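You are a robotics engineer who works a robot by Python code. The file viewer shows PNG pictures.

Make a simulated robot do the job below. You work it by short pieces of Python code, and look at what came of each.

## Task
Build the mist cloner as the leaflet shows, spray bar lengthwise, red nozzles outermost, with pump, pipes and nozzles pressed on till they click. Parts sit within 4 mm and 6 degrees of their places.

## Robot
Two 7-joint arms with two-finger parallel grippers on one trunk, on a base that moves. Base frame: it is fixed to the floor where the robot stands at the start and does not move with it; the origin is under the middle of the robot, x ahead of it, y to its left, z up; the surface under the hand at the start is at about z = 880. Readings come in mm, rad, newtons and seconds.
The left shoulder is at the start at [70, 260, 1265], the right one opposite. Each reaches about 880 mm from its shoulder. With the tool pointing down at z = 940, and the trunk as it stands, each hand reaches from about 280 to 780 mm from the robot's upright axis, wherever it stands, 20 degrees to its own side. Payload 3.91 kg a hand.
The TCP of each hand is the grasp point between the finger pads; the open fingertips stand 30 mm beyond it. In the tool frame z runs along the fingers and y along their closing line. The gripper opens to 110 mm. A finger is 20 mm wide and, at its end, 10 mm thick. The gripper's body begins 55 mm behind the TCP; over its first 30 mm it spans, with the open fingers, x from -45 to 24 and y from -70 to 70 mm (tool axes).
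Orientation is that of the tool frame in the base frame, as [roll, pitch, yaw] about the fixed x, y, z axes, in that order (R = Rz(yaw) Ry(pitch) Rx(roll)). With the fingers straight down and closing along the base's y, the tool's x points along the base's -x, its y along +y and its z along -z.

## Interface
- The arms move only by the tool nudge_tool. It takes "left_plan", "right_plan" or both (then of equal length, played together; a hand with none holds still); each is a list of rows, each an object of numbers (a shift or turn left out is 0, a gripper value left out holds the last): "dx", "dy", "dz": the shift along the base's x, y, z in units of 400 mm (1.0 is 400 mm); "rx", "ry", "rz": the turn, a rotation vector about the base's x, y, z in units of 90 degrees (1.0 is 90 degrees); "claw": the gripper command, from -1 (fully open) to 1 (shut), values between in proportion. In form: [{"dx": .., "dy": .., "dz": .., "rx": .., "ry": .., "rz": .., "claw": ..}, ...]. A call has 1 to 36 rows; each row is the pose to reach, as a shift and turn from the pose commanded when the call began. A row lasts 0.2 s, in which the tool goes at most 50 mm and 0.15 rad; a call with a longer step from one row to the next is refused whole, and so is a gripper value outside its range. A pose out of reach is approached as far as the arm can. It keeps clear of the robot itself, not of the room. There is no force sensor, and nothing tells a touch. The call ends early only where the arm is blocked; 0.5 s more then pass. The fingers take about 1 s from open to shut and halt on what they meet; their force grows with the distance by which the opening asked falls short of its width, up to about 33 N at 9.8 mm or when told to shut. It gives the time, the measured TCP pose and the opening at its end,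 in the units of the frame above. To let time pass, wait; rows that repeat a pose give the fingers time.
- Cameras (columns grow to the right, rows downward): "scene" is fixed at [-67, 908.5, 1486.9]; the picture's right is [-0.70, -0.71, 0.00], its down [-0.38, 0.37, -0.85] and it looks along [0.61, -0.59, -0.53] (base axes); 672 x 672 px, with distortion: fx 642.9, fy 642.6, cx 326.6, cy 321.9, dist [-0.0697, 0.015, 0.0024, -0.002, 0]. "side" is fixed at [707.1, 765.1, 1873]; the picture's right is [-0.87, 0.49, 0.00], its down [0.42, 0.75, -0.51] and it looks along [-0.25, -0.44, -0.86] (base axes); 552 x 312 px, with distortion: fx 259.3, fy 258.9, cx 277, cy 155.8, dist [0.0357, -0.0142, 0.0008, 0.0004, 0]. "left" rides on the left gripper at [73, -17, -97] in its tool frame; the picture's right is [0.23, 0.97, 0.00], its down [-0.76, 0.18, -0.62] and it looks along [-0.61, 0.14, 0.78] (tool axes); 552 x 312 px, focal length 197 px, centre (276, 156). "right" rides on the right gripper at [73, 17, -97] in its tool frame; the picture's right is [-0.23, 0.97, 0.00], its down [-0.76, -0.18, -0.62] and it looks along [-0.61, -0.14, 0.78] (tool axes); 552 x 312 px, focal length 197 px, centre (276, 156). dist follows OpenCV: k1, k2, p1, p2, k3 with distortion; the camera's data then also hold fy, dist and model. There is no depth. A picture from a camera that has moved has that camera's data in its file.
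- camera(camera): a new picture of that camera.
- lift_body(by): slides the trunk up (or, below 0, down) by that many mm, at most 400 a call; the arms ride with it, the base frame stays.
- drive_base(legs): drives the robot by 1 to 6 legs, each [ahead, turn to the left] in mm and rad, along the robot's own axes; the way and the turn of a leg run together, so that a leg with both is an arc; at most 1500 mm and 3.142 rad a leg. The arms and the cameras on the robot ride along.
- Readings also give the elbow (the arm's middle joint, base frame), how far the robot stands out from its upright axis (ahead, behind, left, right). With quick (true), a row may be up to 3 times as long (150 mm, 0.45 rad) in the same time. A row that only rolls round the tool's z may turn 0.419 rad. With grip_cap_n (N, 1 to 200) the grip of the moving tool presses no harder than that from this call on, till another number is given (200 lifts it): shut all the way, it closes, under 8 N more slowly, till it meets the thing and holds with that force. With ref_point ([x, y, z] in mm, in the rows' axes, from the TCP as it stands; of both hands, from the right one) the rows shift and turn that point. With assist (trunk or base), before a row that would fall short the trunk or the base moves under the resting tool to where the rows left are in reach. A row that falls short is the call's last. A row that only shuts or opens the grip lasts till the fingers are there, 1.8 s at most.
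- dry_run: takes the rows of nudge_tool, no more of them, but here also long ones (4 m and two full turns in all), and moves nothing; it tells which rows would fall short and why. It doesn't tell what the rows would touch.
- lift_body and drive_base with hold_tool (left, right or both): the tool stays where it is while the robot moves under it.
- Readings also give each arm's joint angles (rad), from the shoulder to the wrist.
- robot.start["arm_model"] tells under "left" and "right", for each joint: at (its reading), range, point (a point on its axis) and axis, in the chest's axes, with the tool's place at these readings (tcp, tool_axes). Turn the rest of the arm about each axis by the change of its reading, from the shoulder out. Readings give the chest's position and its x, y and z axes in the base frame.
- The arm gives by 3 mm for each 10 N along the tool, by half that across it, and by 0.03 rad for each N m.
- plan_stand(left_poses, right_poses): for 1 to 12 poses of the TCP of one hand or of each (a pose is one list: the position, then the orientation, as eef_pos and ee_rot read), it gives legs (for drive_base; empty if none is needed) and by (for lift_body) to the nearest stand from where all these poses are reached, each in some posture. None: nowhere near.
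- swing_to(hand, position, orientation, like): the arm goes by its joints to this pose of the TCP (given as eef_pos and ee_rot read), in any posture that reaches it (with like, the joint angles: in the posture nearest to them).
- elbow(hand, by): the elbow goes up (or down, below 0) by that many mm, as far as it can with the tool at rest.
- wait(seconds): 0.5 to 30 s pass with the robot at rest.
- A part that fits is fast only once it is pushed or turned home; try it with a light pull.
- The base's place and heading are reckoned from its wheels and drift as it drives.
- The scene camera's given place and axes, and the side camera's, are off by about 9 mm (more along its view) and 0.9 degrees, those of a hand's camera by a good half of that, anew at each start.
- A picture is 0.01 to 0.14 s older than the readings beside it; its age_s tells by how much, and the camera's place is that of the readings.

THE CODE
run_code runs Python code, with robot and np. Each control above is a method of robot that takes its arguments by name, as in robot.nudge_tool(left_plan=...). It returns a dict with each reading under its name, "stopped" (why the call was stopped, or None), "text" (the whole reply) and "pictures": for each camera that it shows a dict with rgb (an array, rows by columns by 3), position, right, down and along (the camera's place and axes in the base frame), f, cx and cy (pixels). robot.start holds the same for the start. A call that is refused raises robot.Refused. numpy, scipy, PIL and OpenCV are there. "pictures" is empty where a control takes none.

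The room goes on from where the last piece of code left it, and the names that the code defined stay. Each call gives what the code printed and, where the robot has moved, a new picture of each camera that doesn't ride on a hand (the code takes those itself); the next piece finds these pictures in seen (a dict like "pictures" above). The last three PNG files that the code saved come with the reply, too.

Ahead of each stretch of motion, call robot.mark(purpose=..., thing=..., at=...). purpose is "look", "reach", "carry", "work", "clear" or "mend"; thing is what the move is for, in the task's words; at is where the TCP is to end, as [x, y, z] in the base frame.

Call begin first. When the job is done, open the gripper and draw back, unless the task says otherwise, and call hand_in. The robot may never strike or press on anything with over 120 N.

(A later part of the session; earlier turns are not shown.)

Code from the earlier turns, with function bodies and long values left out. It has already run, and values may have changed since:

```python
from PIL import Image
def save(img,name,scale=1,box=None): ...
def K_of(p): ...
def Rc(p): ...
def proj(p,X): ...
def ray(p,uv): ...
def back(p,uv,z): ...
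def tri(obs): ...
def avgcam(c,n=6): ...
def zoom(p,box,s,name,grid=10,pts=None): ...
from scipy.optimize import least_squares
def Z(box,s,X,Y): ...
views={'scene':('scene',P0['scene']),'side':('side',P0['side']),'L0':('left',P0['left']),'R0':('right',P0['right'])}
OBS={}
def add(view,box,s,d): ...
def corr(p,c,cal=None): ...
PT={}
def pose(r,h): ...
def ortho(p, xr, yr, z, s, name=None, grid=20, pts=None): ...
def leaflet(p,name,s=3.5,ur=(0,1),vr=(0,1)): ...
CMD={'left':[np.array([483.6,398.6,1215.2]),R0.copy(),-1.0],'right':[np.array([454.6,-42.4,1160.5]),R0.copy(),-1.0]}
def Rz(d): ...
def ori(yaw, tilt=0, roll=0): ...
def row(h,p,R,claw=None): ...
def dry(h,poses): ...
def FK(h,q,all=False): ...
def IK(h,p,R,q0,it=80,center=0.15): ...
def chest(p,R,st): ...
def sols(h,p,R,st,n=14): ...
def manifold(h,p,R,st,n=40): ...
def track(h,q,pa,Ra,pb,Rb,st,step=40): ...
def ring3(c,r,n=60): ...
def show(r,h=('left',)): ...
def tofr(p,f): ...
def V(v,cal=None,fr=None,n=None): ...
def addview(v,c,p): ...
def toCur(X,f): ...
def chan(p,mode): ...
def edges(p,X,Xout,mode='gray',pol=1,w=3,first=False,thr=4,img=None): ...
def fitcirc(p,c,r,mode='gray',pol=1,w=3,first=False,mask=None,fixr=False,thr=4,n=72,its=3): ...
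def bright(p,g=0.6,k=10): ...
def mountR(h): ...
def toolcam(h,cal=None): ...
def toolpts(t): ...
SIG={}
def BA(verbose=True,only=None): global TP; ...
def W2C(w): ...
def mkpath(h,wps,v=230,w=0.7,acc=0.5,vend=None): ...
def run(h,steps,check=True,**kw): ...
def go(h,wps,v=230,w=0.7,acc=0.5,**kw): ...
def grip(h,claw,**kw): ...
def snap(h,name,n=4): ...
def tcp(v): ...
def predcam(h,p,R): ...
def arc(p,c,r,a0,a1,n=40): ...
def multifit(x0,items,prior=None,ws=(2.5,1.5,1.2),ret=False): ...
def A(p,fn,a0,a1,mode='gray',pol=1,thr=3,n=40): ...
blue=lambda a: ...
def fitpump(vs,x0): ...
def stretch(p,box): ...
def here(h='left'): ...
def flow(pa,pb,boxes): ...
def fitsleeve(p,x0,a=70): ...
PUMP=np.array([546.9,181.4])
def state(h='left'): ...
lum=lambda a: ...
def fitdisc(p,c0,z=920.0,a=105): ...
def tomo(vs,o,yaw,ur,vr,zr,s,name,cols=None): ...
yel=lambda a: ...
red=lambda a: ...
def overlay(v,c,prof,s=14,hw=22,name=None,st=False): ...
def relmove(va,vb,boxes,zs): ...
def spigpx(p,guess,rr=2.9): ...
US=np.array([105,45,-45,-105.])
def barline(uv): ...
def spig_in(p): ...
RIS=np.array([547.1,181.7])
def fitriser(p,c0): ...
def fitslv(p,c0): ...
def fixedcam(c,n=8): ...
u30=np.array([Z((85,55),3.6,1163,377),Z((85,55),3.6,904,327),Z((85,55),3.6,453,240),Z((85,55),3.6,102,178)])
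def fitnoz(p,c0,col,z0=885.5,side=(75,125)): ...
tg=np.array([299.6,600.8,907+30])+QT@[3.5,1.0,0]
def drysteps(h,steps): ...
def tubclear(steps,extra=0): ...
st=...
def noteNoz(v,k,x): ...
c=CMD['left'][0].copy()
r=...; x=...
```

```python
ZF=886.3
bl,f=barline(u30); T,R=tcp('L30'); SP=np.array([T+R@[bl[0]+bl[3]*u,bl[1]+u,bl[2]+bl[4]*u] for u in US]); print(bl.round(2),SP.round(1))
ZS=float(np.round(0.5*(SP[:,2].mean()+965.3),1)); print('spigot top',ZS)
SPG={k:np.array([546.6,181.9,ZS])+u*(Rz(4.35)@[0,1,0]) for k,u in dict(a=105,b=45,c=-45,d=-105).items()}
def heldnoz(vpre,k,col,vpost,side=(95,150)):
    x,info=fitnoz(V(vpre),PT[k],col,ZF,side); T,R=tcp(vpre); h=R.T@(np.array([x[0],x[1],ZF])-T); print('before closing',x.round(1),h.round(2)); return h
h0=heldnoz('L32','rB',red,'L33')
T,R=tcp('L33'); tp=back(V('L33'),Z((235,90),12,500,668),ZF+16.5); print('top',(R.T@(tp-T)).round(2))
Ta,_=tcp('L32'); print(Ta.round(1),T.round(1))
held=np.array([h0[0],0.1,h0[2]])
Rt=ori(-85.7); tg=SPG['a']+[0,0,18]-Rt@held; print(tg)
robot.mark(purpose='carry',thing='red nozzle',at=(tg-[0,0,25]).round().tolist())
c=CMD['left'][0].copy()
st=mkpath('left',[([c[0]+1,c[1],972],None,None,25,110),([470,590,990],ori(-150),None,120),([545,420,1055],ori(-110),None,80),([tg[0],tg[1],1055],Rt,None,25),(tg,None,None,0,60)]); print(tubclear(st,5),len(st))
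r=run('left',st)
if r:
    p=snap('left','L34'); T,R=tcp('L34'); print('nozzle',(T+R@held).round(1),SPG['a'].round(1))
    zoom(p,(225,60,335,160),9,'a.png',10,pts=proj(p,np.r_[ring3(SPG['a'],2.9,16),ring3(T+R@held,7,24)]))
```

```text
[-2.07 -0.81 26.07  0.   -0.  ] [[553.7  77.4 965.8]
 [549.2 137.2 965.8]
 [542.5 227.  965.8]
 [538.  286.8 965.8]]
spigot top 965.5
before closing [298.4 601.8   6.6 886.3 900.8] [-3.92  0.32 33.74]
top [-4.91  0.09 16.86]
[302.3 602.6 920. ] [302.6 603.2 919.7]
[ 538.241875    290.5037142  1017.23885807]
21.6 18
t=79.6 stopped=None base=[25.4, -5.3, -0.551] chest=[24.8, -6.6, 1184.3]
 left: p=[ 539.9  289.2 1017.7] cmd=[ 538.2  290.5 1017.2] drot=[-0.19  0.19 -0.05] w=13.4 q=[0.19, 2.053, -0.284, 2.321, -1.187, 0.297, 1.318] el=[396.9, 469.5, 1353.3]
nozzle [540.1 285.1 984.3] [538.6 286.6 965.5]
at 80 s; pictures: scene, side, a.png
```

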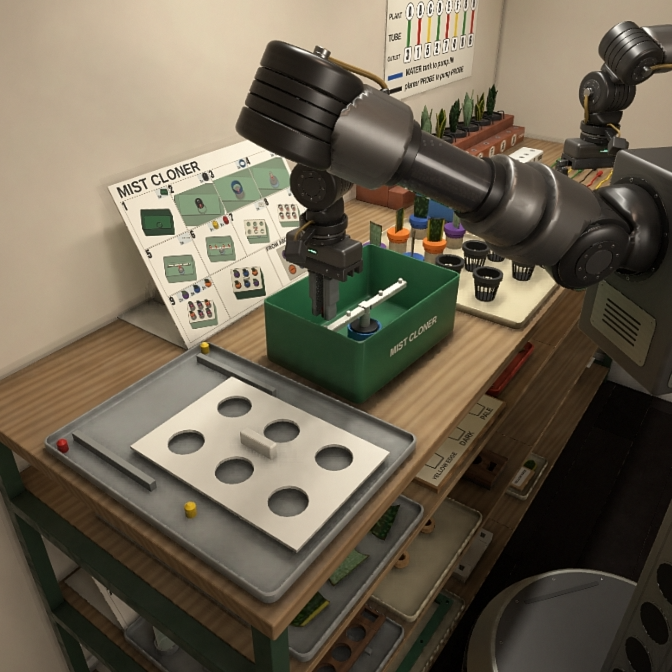

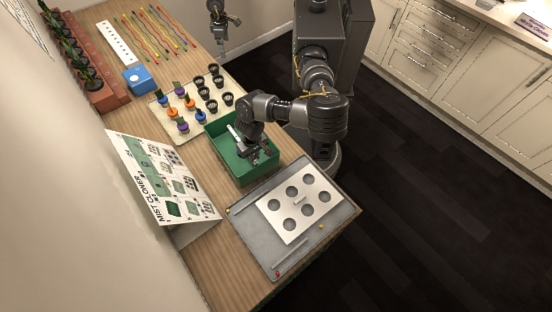

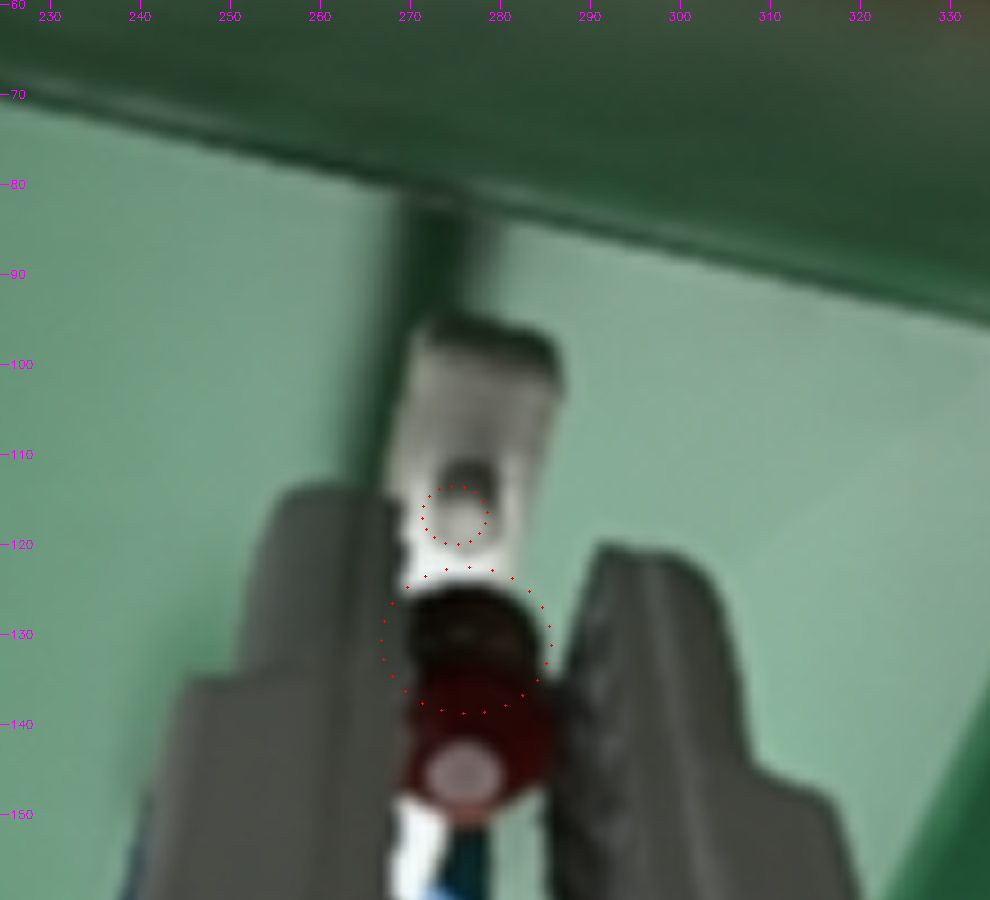

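```python
p=V('L34'); T,R=tcp('L34')
def topheld(p,uv,zt):
    tc=toolcam('left'); v=ray(tc,uv)[0]; return tc['position']+v*(zt-tc['position'][2])/v[2]
def arcs(uv,z,r):  # centre of the nozzle's foot from the apex of its near arc
    X=topheld(None,uv,z); d=X[:2]-toolcam('left')['position'][:2]; return np.r_[X[:2]+r*d/np.linalg.norm(d),z]
ht=topheld(p,Z((225,60),9,464,775),held[2]-16.5); hb=arcs((276.4,124.0),held[2],6.8); print(ht.round(2),hb.round(2))
held=np.array([0.5*(ht[0]+hb[0]),0.5*(ht[1]+hb[1]),held[2]])
sp=back(p,Z((225,60),9,463,523),ZS); cur=T+R@held; print(sp.round(2),cur.round(2))
d=np.r_[sp[:2]-cur[:2],ZS+3-cur[2]]; off=T-CMD['left'][0]; d[:2]+=0.5*off[:2]; print(d.round(2))
r=go('left',[(CMD['left'][0]+d,None,None)],v=35)
p=snap('left','L35'); T,R=tcp('L35'); cur=T+R@held; print(cur.round(2))
BE=[sp+Rz(4.35)@[v,u,-7.3] for u,v in((12,-6.5),(12,6.5),(0,-6.5),(0,6.5))]
a=zoom(V('L34'),(255,85,300,140),13,None,10,pts=proj(V('L34'),np.r_[BE,ring3(sp,2.9,16)])); b=zoom(p,(255,85,300,140),13,None,10,pts=proj(p,np.r_[BE,ring3(sp-[0,0,7.3],3.2,16)])); Image.fromarray(np.hstack([a,b])).save('a.png')
```

```text
[-5.55  0.16 17.24] [-4.88  0.49 33.74]
[539.55 286.09 965.5 ] [540.39 283.86 984.32]
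[ -0.08   1.55 -15.82]
t=80.8 stopped=None base=[25.4, -5.3, -0.551] chest=[24.6, -6.5, 1184.3]
 left: p=[ 538.6  292.9 1001.4] cmd=[ 538.2  292.1 1001.4] drot=[-0.18  0.08 -0.05] w=13.4 q=[0.19, 2.021, -0.321, 2.32, -1.182, 0.25, 1.307] el=[400.4, 473.4, 1340.6]
[539.79 287.86 967.52]
at 81 s; pictures: scene, side, a.png
```

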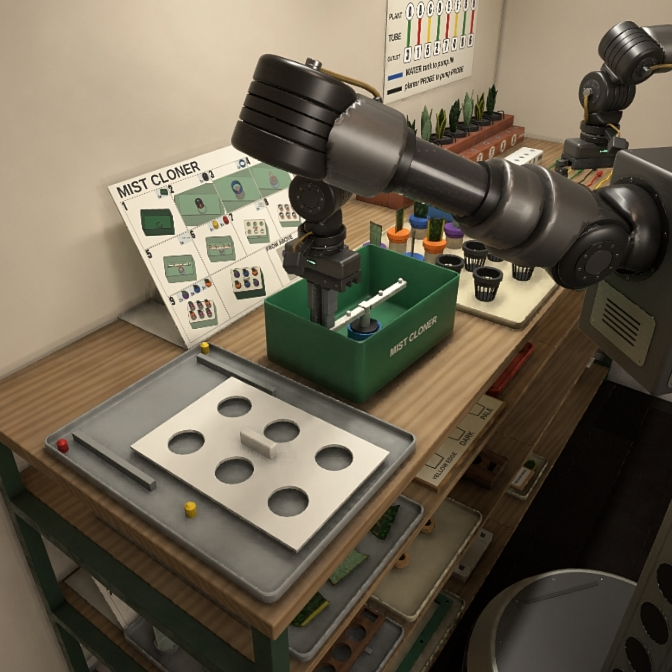

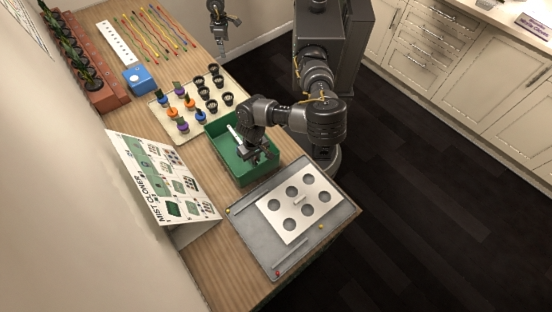

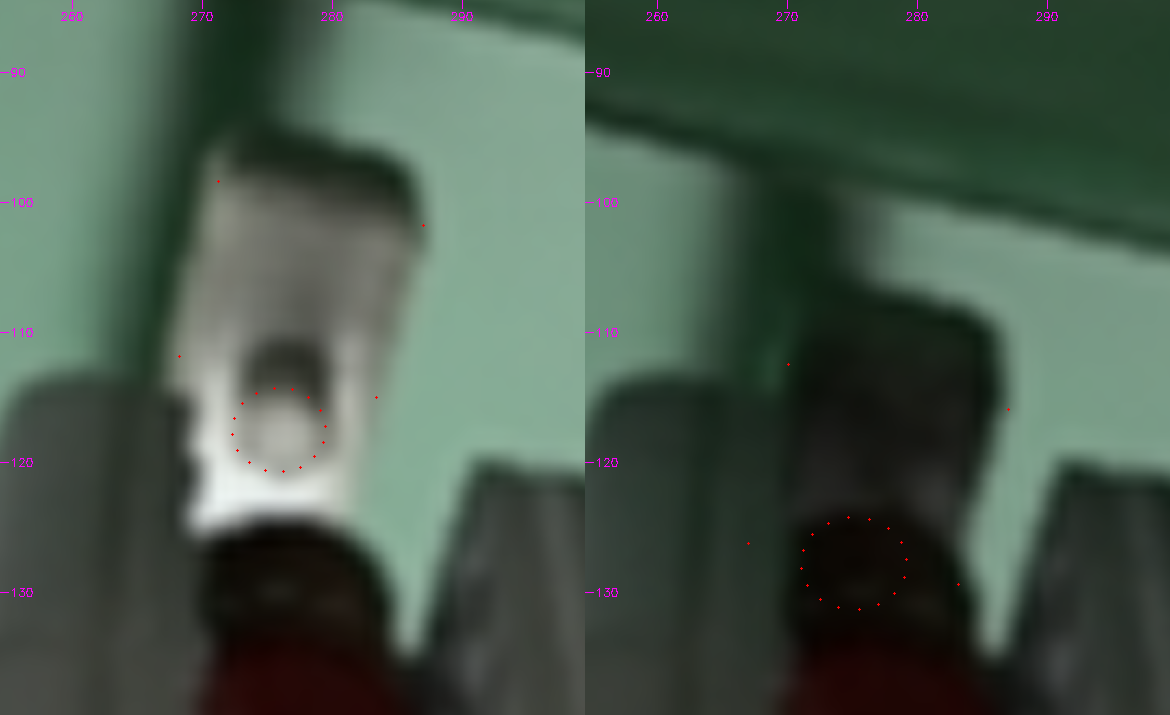

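```python
QB=Rz(4.35)
def lineoff(p,o,a,b,nrm,mode='gray',pol=0,w=2.5,thr=1.5):
    """offset (mm, along nrm) of an edge expected between o+a and o+b (bar axes)"""
    X=o+np.linspace(a,b,15)@QB.T; n=QB@np.array(nrm,float); t=0.
    for ww in(w,1.2):
        E=edges(p,X+t*n,X+(t+1)*n,mode,pol,ww,False,thr)
        if len(E)<4: return np.nan
        i=E[:,0].astype(int); t=least_squares(lambda y:((proj(p,X[i]+y[0]*n)-E[:,1:3])*E[:,3:]).sum(1),[t],loss='cauchy',f_scale=.3).x[0]
    return t
for v in('L34','L35'):
    p=V(v); print(v,'end',lineoff(p,sp,(-1,12,-16.3),(4,12,-16.3),(0,1,0),lambda a:a[...,1],1),'right',lineoff(p,sp,(6.5,3,-7.3),(6.5,10,-7.3),(1,0,0),lambda a:a[...,1]-a[...,0],1),
      'rim',lineoff(p,sp,(-40,35.5,29),(40,35.5,29),(0,1,0),'gray',-1))
```

```text
L34 end 0.6629517395361296 right 0.45432473849335003 rim 1.0663183654317758
L35 end 1.7604006909724306 right -0.363729925241095 rim nan
at 81 s; pictures: none, as the robot has not moved
```

```python
robot.mark(purpose='work',thing='red nozzle',at=[538,291,992])
c=CMD['left'][0].copy()
r=go('left',[(c+[-0.6,-0.9,-1],None,None,0.7),(c+[-0.6,-0.9,-6.5],None,None)],v=12); cur=state(); print(cur.round(1))
p=snap('left','L36'); 
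a=zoom(bright(V('L35'),0.7,7),(255,100,300,160),13,None,10); b=zoom(bright(p,0.7,7),(255,100,300,160),13,None,10); Image.fromarray(np.hstack([a,b])).save('a.png')
```

```text
t=82.2 stopped=None base=[25.4, -5.3, -0.551] chest=[24.3, -6.6, 1184.3]
 left: p=[536.9 291.5 997.3] cmd=[537.6 291.2 994.9] drot=[-0.18  0.14  0.12] w=13.4 q=[0.18, 2.011, -0.321, 2.328, -1.182, 0.23, 1.318] el=[403.5, 472.4, 1340.7]
[537.7 286.2 963. ]
at 82 s; pictures: scene, side, a.png
```

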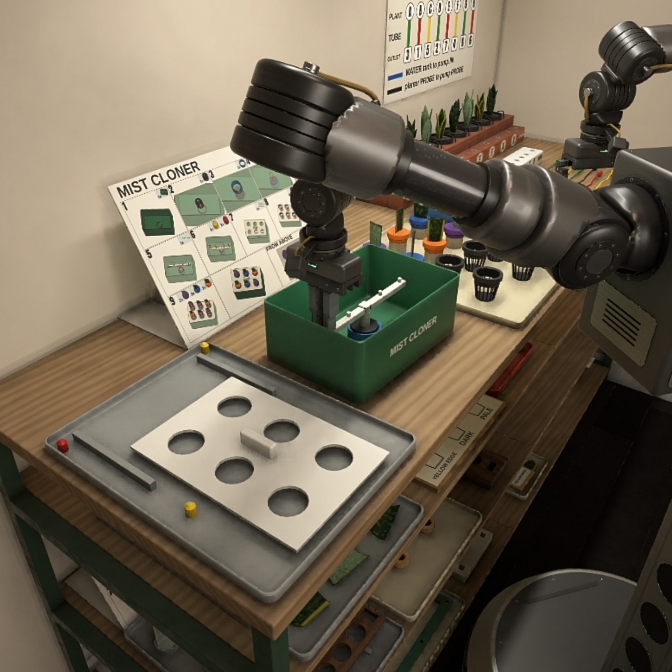

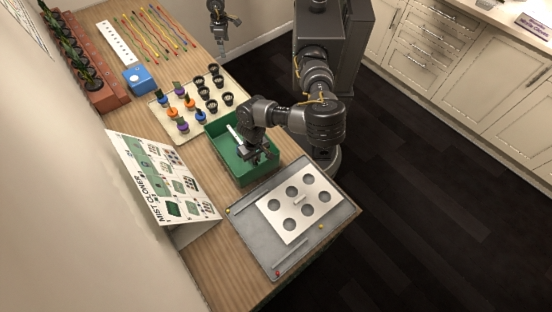

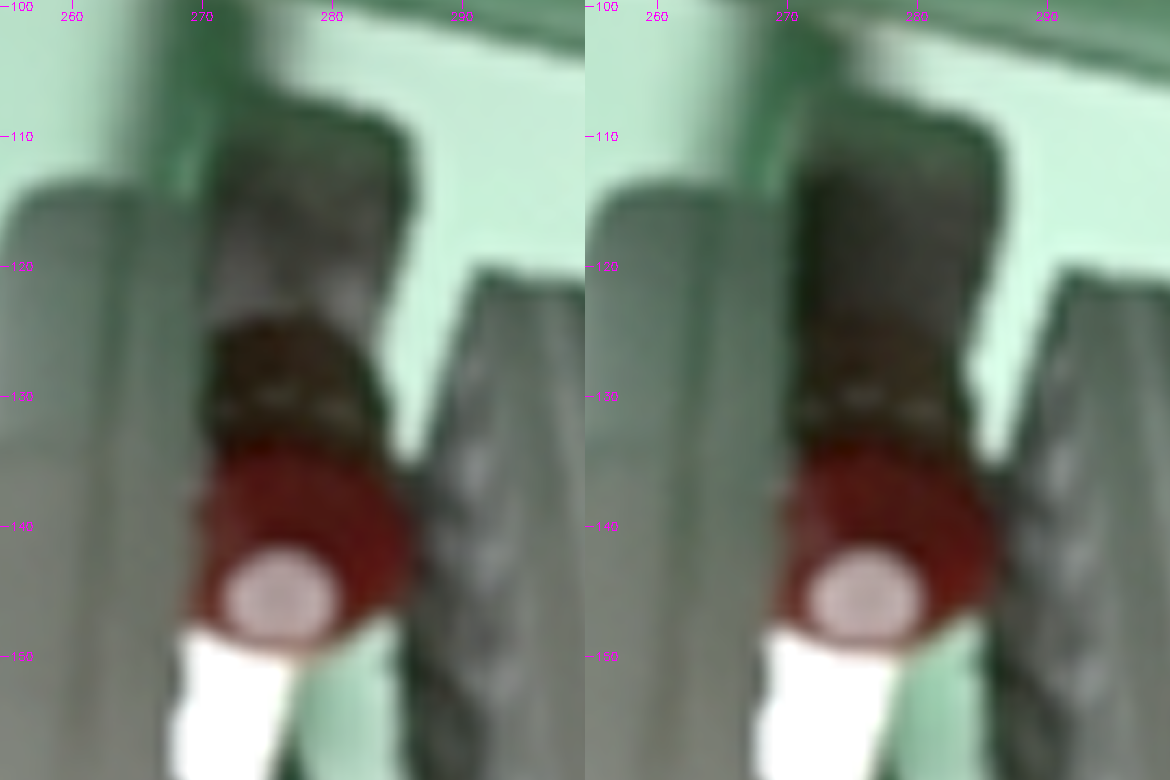

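```python
ps36=fixedcam('scene',8); sd36=fixedcam('side',8)
zoom(ps36,(305,265,420,345),11,'a.png',10,pts=proj(ps36,list(SPG.values())))
a=zoom(V('L35'),(150,60,400,215),5,None,10); b=zoom(V('L36'),(150,60,400,215),5,None,10); Image.fromarray(np.vstack([a,b])).save('b.png')
print(flow(V('L35'),V('L36'),[(279,104,292,122),(264,152,290,180),(290,95,330,112),(440,60,552,180),(20,20,110,150)]))
```

```text
[(0.27, 0.53, 0.991), (0.42, 1.98, 0.958), (-1.27, 1.83, 0.999), (6.17, 2.29, 0.968), (-3.92, 0.32, 0.996)]
at 82 s; pictures: a.png, b.png
```

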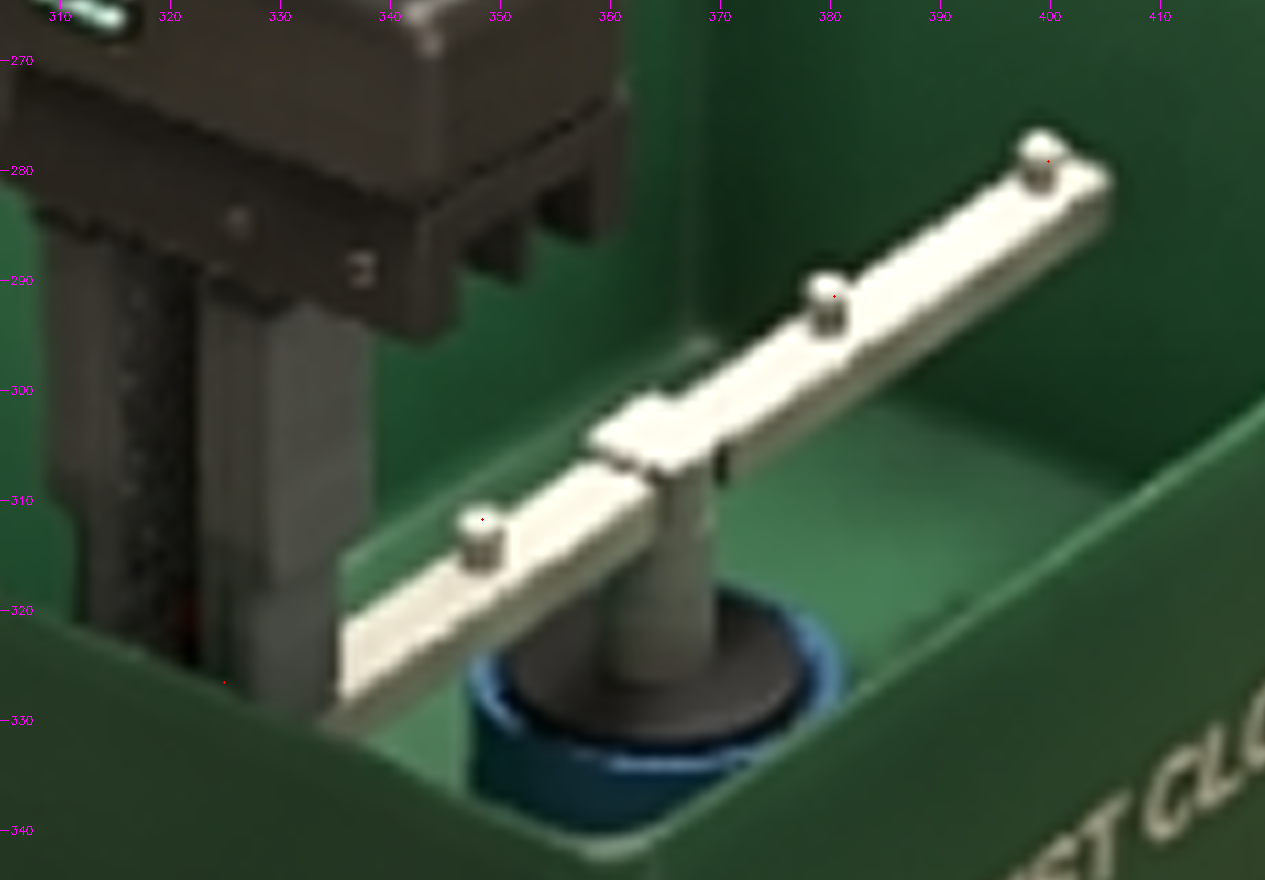

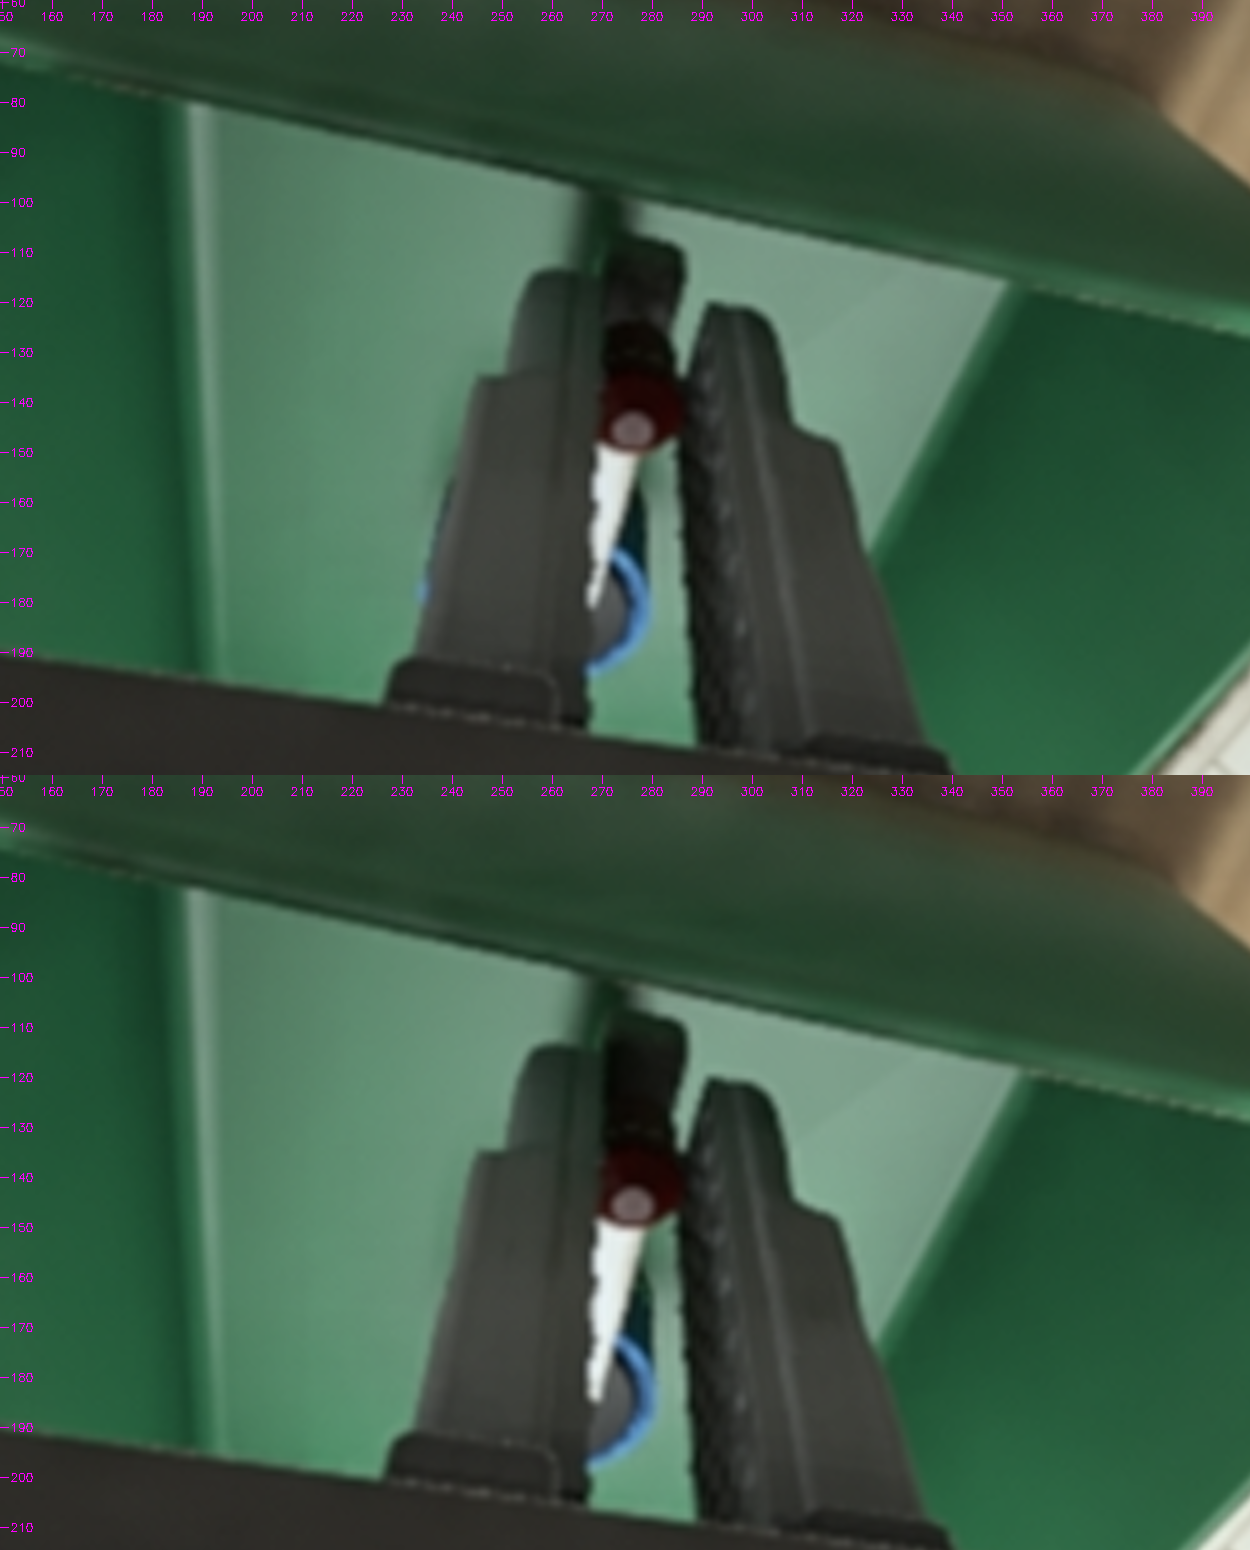

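```python
p=V('L36'); T,R=tcp('L36'); nb=T+R@held
print('L36 end',lineoff(p,nb,(-1,12,-16.3),(4,12,-16.3),(0,1,0),lambda a:a[...,1],1),'right',lineoff(p,nb,(6.5,3,-7.3),(6.5,10,-7.3),(1,0,0),lambda a:a[...,1]-a[...,0],1),'right far',lineoff(p,nb,(6.5,-20,-7),(6.5,-45,-6.5),(1,0,0),lambda a:a[...,0],-1))
p=V('L34'); print('L34 right far',lineoff(p,sp,(6.5,-38,-7.3),(6.5,-60,-7.3),(1,0,0),lambda a:a[...,0],-1),'right near',lineoff(p,sp,(6.5,-3,-7.3),(6.5,10,-7.3),(1,0,0),lambda a:a[...,0],-1),'left near',lineoff(p,sp,(-6.5,2,-7.3),(-6.5,10,-7.3),(-1,0,0),lambda a:a[...,0],-1))
p=V('L35'); T5,R5=tcp('L35'); nb5=T5+R5@held; s5=np.r_[nb5[:2],ZS]; print('L35',nb5,'end',lineoff(p,s5,(-1,12,-16.3),(4,12,-16.3),(0,1,0),lambda a:a[...,1],1),'right far',lineoff(p,s5,(6.5,-22,-7.3),(6.5,-45,-7.3),(1,0,0),lambda a:a[...,0],-1))
tc=toolcam('left')
imgs=[]
for v in('L32','L33','L34','L36'):
    q=dict(tc); q['rgb']=views[v][1]['rgb']
    imgs.append(zoom(stretch(q,(268,118,290,152)),(260,112,294,158),10,None,10,pts=proj(q,np.r_[ring3(held,6.8,20),ring3(held-[0,0,13],6.8,20),ring3(held-[0,0,16.5],2.8,10)])))
Image.fromarray(np.hstack(imgs)).save('a.png'); print(held)
```

```text
L36 end 0.7585521016532769 right -0.6444938724424376 right far 0.669690870338343
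L34 right far 0.6283616093893933 right near -1.5078424750729842 left near 0.828187857864371
L35 [539.78744183 287.86473278 967.52350662] end 0.002055395695464607 right far -0.13714564766579132
[-5.21398192  0.32580582 33.73885807]
at 82 s; pictures: a.png
```

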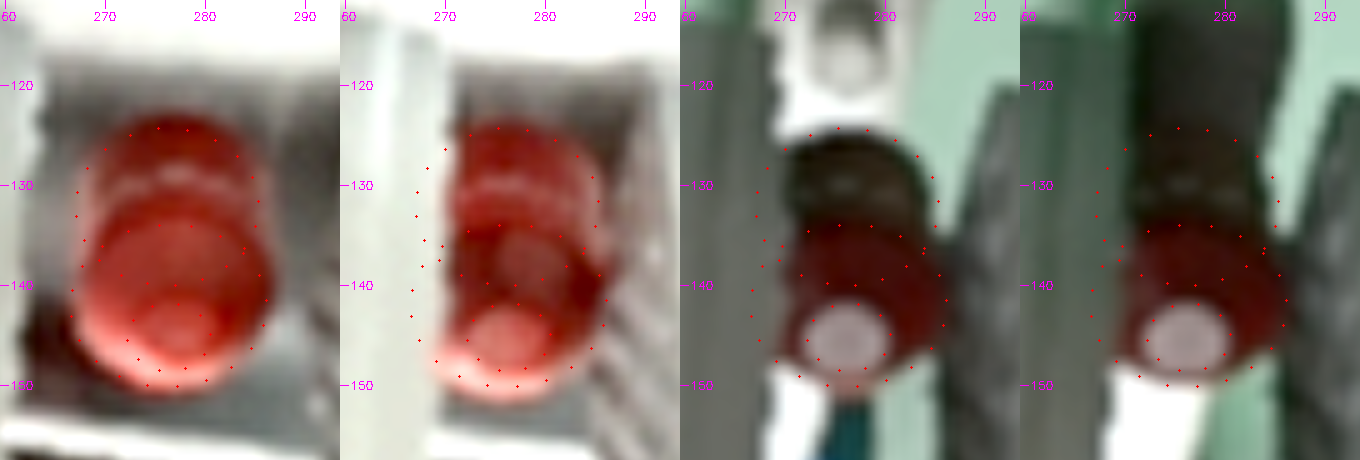

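```python
robot.mark(purpose='mend',thing='red nozzle',at=[538,291,992])
c=CMD['left'][0].copy()
r=go('left',[(c+[0.2,0,4.5],None,None,1),(c+[0.7,0,6],None,None)],v=15)
p=snap('left','L37'); T,R=tcp('L37'); nb=T+R@held; s5=np.r_[nb[:2],ZS]; print(nb.round(2))
print('end',lineoff(p,s5,(-1,12,-16.3),(4,12,-16.3),(0,1,0),lambda a:a[...,1],1),'right',lineoff(p,s5,(6.5,3,-7.3),(6.5,10,-7.3),(1,0,0),lambda a:a[...,1]-a[...,0],1),'right far',lineoff(p,s5,(6.5,-22,-7.3),(6.5,-45,-7.3),(1,0,0),lambda a:a[...,0],-1))
ps37=fixedcam('scene',8)
SB=[(393,272,408,286),(374,286,386,298),(356,298,371,311),(342,307,354,319),(346,316,384,338)]
print(flow(ps36,ps37,SB))
zoom(ps37,(305,265,420,345),11,'a.png',10,pts=proj(ps37,list(SPG.values())))
zoom(bright(p,0.7,7),(255,100,300,160),13,'b.png',10)
```

```text
t=83.4 stopped=None base=[25.4, -5.3, -0.551] chest=[24.6, -6.4, 1184.3]
 left: p=[537.4 290.7 999.1] cmd=[ 538.3  291.2 1000.9] drot=[-0.02  0.21 -0.05] w=13.4 q=[0.176, 2.018, -0.309, 2.323, -1.183, 0.244, 1.316] el=[402.7, 474.6, 1342.6]
[539.07 285.35 966.08]
end 1.4370026569851861 right -0.819176594742438 right far 0.11527728152452842
[(0.25, 1.04, 0.996), (0.37, 0.38, 0.998), (0.3, -0.12, 0.996), (0.13, -0.62, 0.995), (-0.02, -0.32, 0.993)]
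at 83 s; pictures: scene, side, a.png, b.png
```

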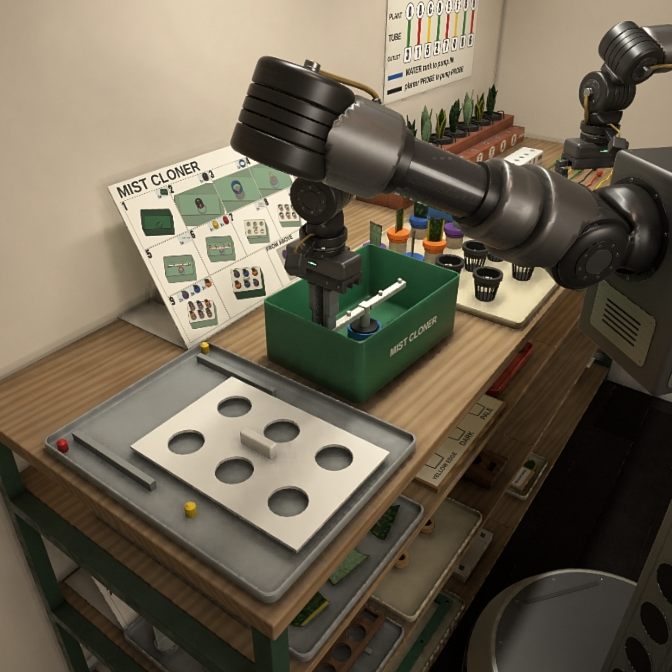

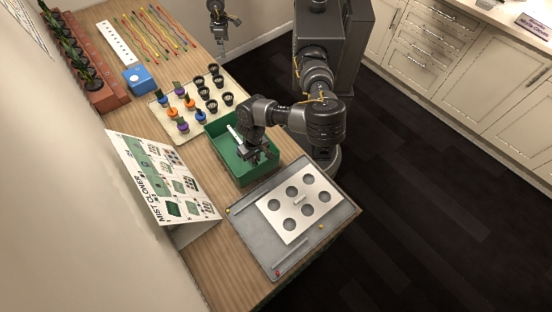

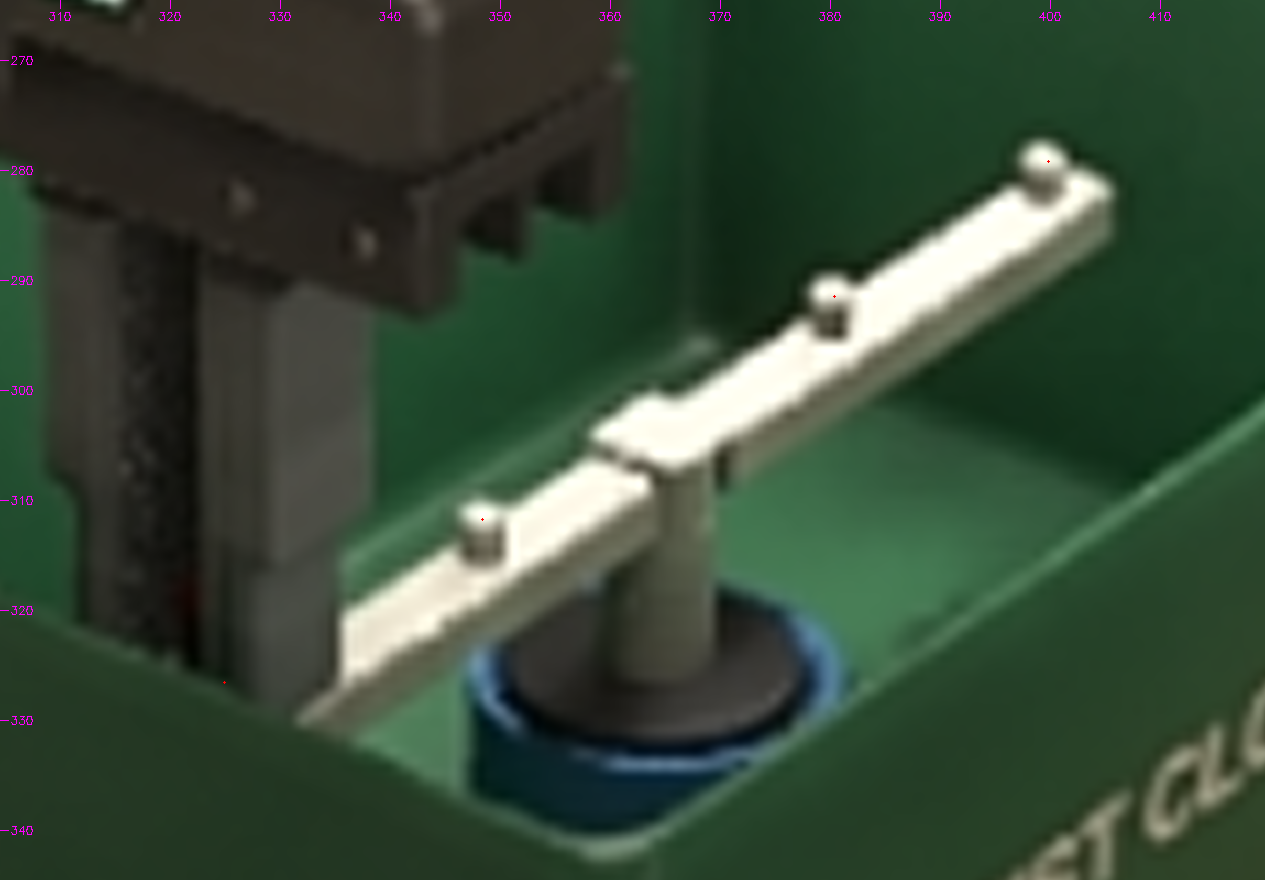

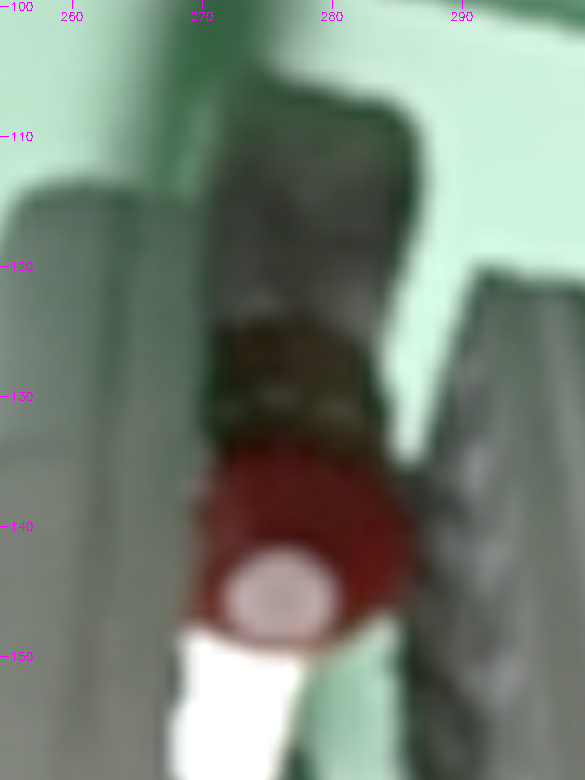

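```python
held=np.array([-4.7,0.15,33.74])
def bartilt(pa=None):
    ps=fixedcam('scene',6); f=flow(ps37,ps,SB[:4]); return ps,f
def relspig(v,z=None):
    p=V(v); T,R=tcp(v); nb=T+R@held; s5=np.r_[nb[:2],ZS if z is None else z]
    return nb.round(2),'dy',round(lineoff(p,s5,(-1,12,-16.3),(4,12,-16.3),(0,1,0),lambda a:a[...,1],1)-0.8,2),'dx',round(lineoff(p,s5,(6.5,-22,-7.3),(6.5,-45,-7.3),(1,0,0),lambda a:a[...,0],-1)-0.28,2)
print(relspig('L37'))
robot.mark(purpose='work',thing='red nozzle',at=[538,291,992])
c=CMD['left'][0].copy()
r=go('left',[(c+[0,0,-5.5],None,None)],v=8)
p=snap('left','L38'); print(relspig('L38')); ps38,f=bartilt(); print(f)
zoom(bright(p,0.7,7),(255,100,300,160),13,'b.png',10)
```

```text
(array([538.85, 285.85, 966.08]), 'dy', np.float64(0.13), 'dx', np.float64(0.02))
t=84.9 stopped=None base=[25.4, -5.3, -0.551] chest=[24.0, -6.9, 1184.4]
 left: p=[537.7 292.5 995.4] cmd=[538.3 291.2 995.4] drot=[-0.01  0.09 -0.05] w=13.4 q=[0.173, 2.009, -0.316, 2.323, -1.183, 0.232, 1.314] el=[406.1, 470.5, 1338.2]
(array([538.18, 287.45, 962.68]), 'dy', np.float64(0.71), 'dx', np.float64(-0.1))
[(-0.12, -0.93, 0.999), (-0.38, -0.37, 0.996), (-0.22, 0.08, 0.997), (-0.17, 0.55, 0.995)]
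at 85 s; pictures: scene, side, b.png
```

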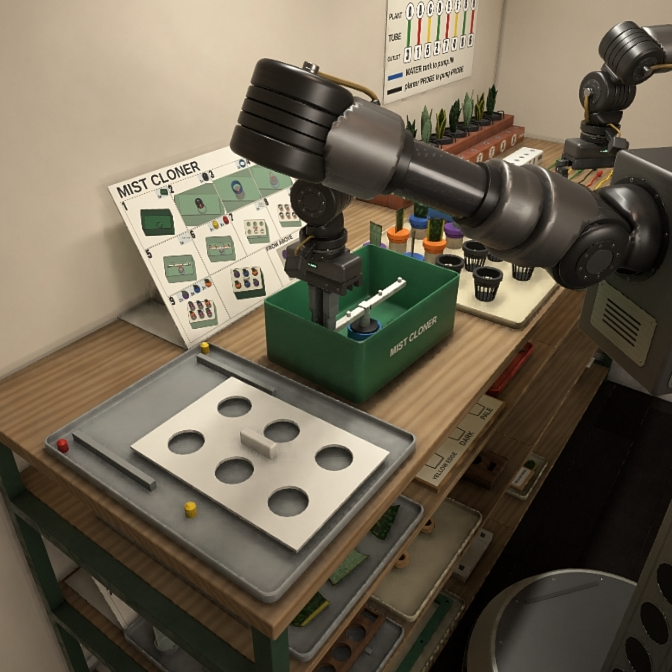

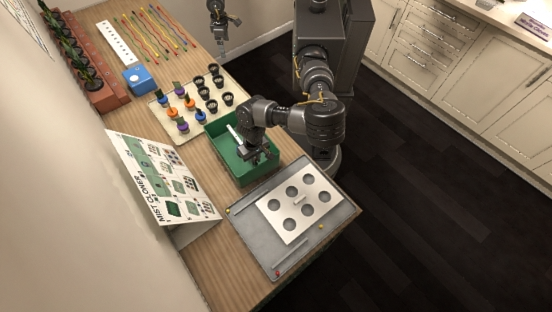

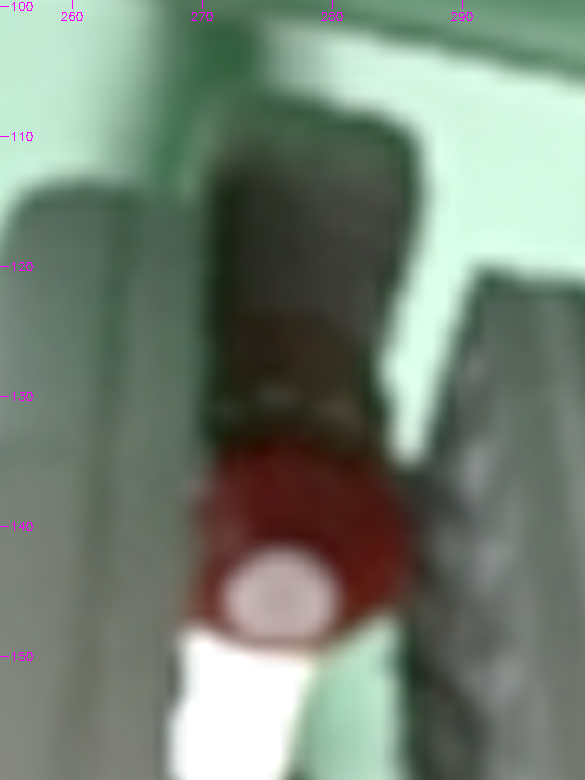

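```python
def report(v):
    p=snap('left',v); T,R=tcp(v); nb=T+R@held; ps,f=bartilt()
    tilt=(f[3][1]-f[0][1])*1.95/150; dl=tilt*UCUR
    print(v,'nozzle',nb.round(2),'zoff',round(T[2]-CMD['left'][0][2],2),'tilt deg',round(np.degrees(tilt),2),'dip',round(dl,2),'entered',round(ZS-dl-nb[2],2),f)
    return p,ps
UCUR=105
c=CMD['left'][0].copy()
r=go('left',[(c+[0,0.4,-3],None,None)],v=8)
p,ps=report('L39'); print(relspig('L39'))
zoom(bright(p,0.7,7),(255,100,300,160),13,'b.png',10)
```

```text
t=85.8 stopped=None base=[25.4, -5.3, -0.551] chest=[23.8, -7.2, 1184.4]
 left: p=[538.9 291.6 993.1] cmd=[538.3 291.6 992.4] drot=[-0.07  0.14  0.01] w=13.4 q=[0.175, 2.004, -0.323, 2.321, -1.18, 0.225, 1.311] el=[405.5, 472.3, 1338.9]
L39 nozzle [539.62 286.91 960.42] zoff 1.73 tilt deg 1.71 dip 3.13 entered 1.96 [(0.07, -1.41, 0.997), (-0.31, -0.45, 0.997), (-0.36, 0.2, 0.996), (-0.44, 0.88, 0.994)]
(array([539.62, 286.91, 960.42]), 'dy', np.float64(1.06), 'dx', np.float64(-0.33))
at 86 s; pictures: scene, side, b.png
```

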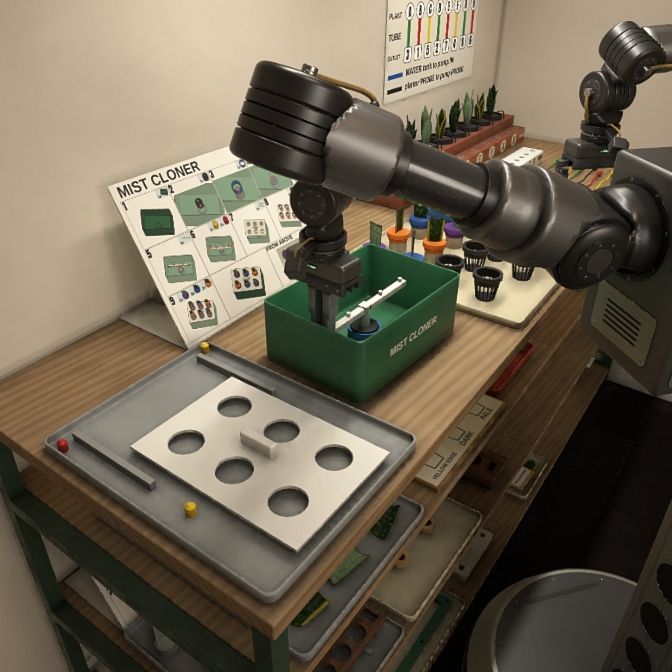

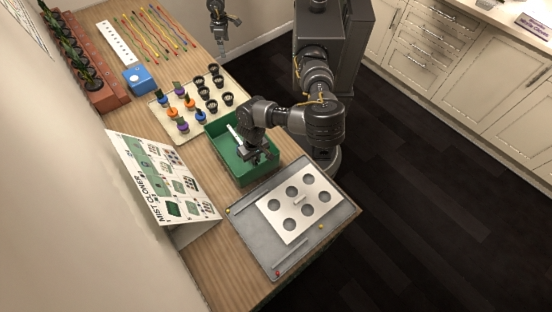

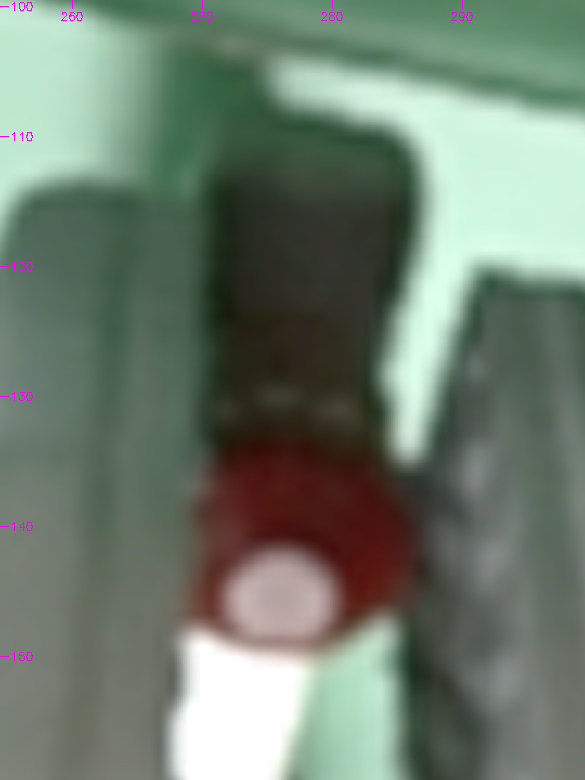

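```python
c=CMD['left'][0].copy()
r=go('left',[(c+[0,0.4,-4],None,None)],v=8)
p,ps=report('L40'); print(relspig('L40'))
zoom(bright(p,0.7,7),(255,100,300,160),13,'b.png',10)
```

```text
t=87.1 stopped=None base=[25.4, -5.3, -0.551] chest=[23.6, -7.3, 1184.4]
 left: p=[538.4 292.5 991.7] cmd=[538.3 292.  988.4] drot=[-0.18  0.14  0.01] w=13.4 q=[0.176, 2.0, -0.33, 2.321, -1.18, 0.218, 1.309] el=[405.2, 471.6, 1336.7]
L40 nozzle [538.25 287.34 958.44] zoff 3.74 tilt deg 2.18 dip 4.0 entered 3.07 [(0.09, -1.78, 0.997), (-0.34, -0.65, 0.995), (-0.4, 0.27, 0.995), (-0.54, 1.15, 0.993)]
(array([538.25, 287.34, 958.44]), 'dy', np.float64(-2.6), 'dx', np.float64(-0.47))
at 87 s; pictures: scene, side, b.png
```

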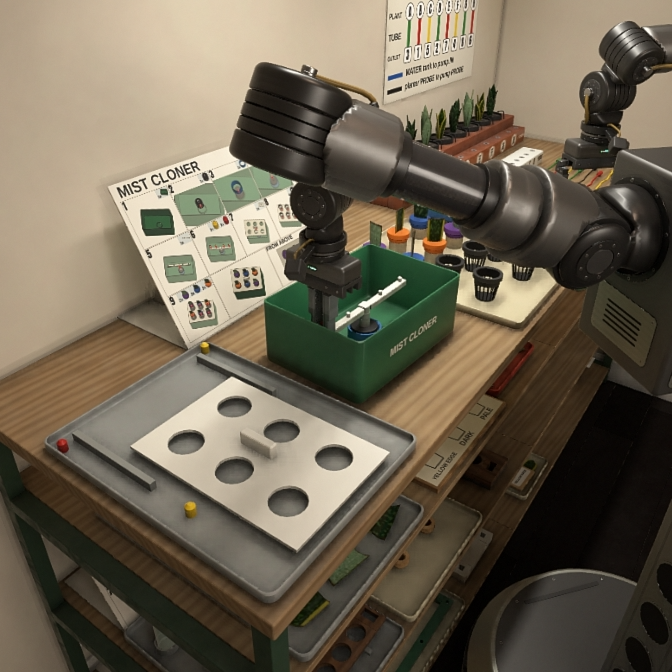

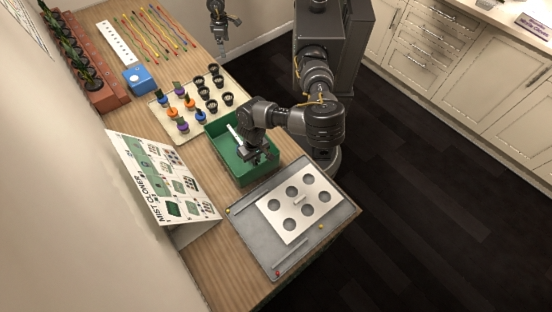

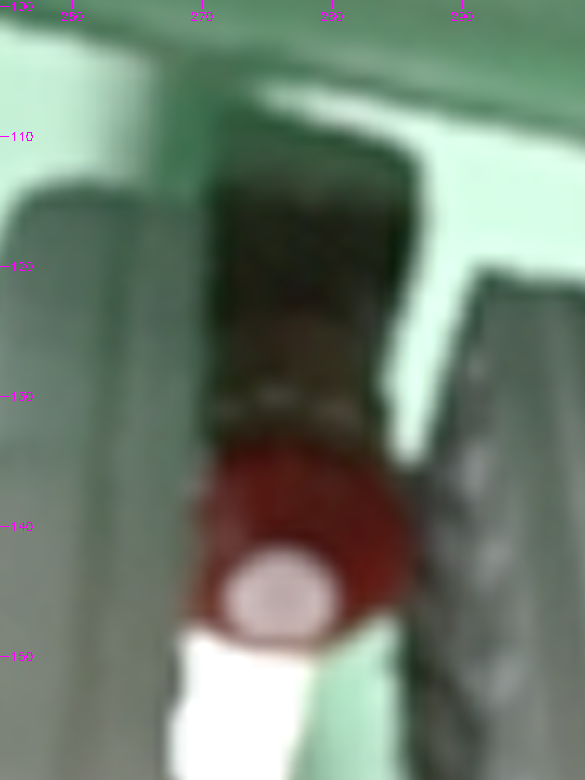

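```python
c=CMD['left'][0].copy()
r=go('left',[(c+[0,0.3,-3.5],None,None)],v=8)
p,ps=report('L41')
Image.fromarray(np.hstack([zoom(bright(V(v),0.7,8),(258,100,296,156),11,None,10) for v in('L39','L40','L41')])).save('b.png')
```

```text
t=88.4 stopped=None base=[25.4, -5.3, -0.551] chest=[23.5, -7.1, 1184.4]
 left: p=[537.2 292.6 987.6] cmd=[538.3 292.3 984.9] drot=[-0.07  0.14  0.01] w=13.4 q=[0.166, 1.991, -0.328, 2.32, -1.18, 0.208, 1.309] el=[410.2, 473.7, 1332.1]
L41 nozzle [538.39 287.79 954.61] zoff 3.42 tilt deg 2.2 dip 4.03 entered 6.87 [(0.14, -1.79, 0.997), (-0.36, -0.66, 0.995), (-0.4, 0.27, 0.994), (-0.56, 1.16, 0.993)]
at 88 s; pictures: scene, side, b.png
```

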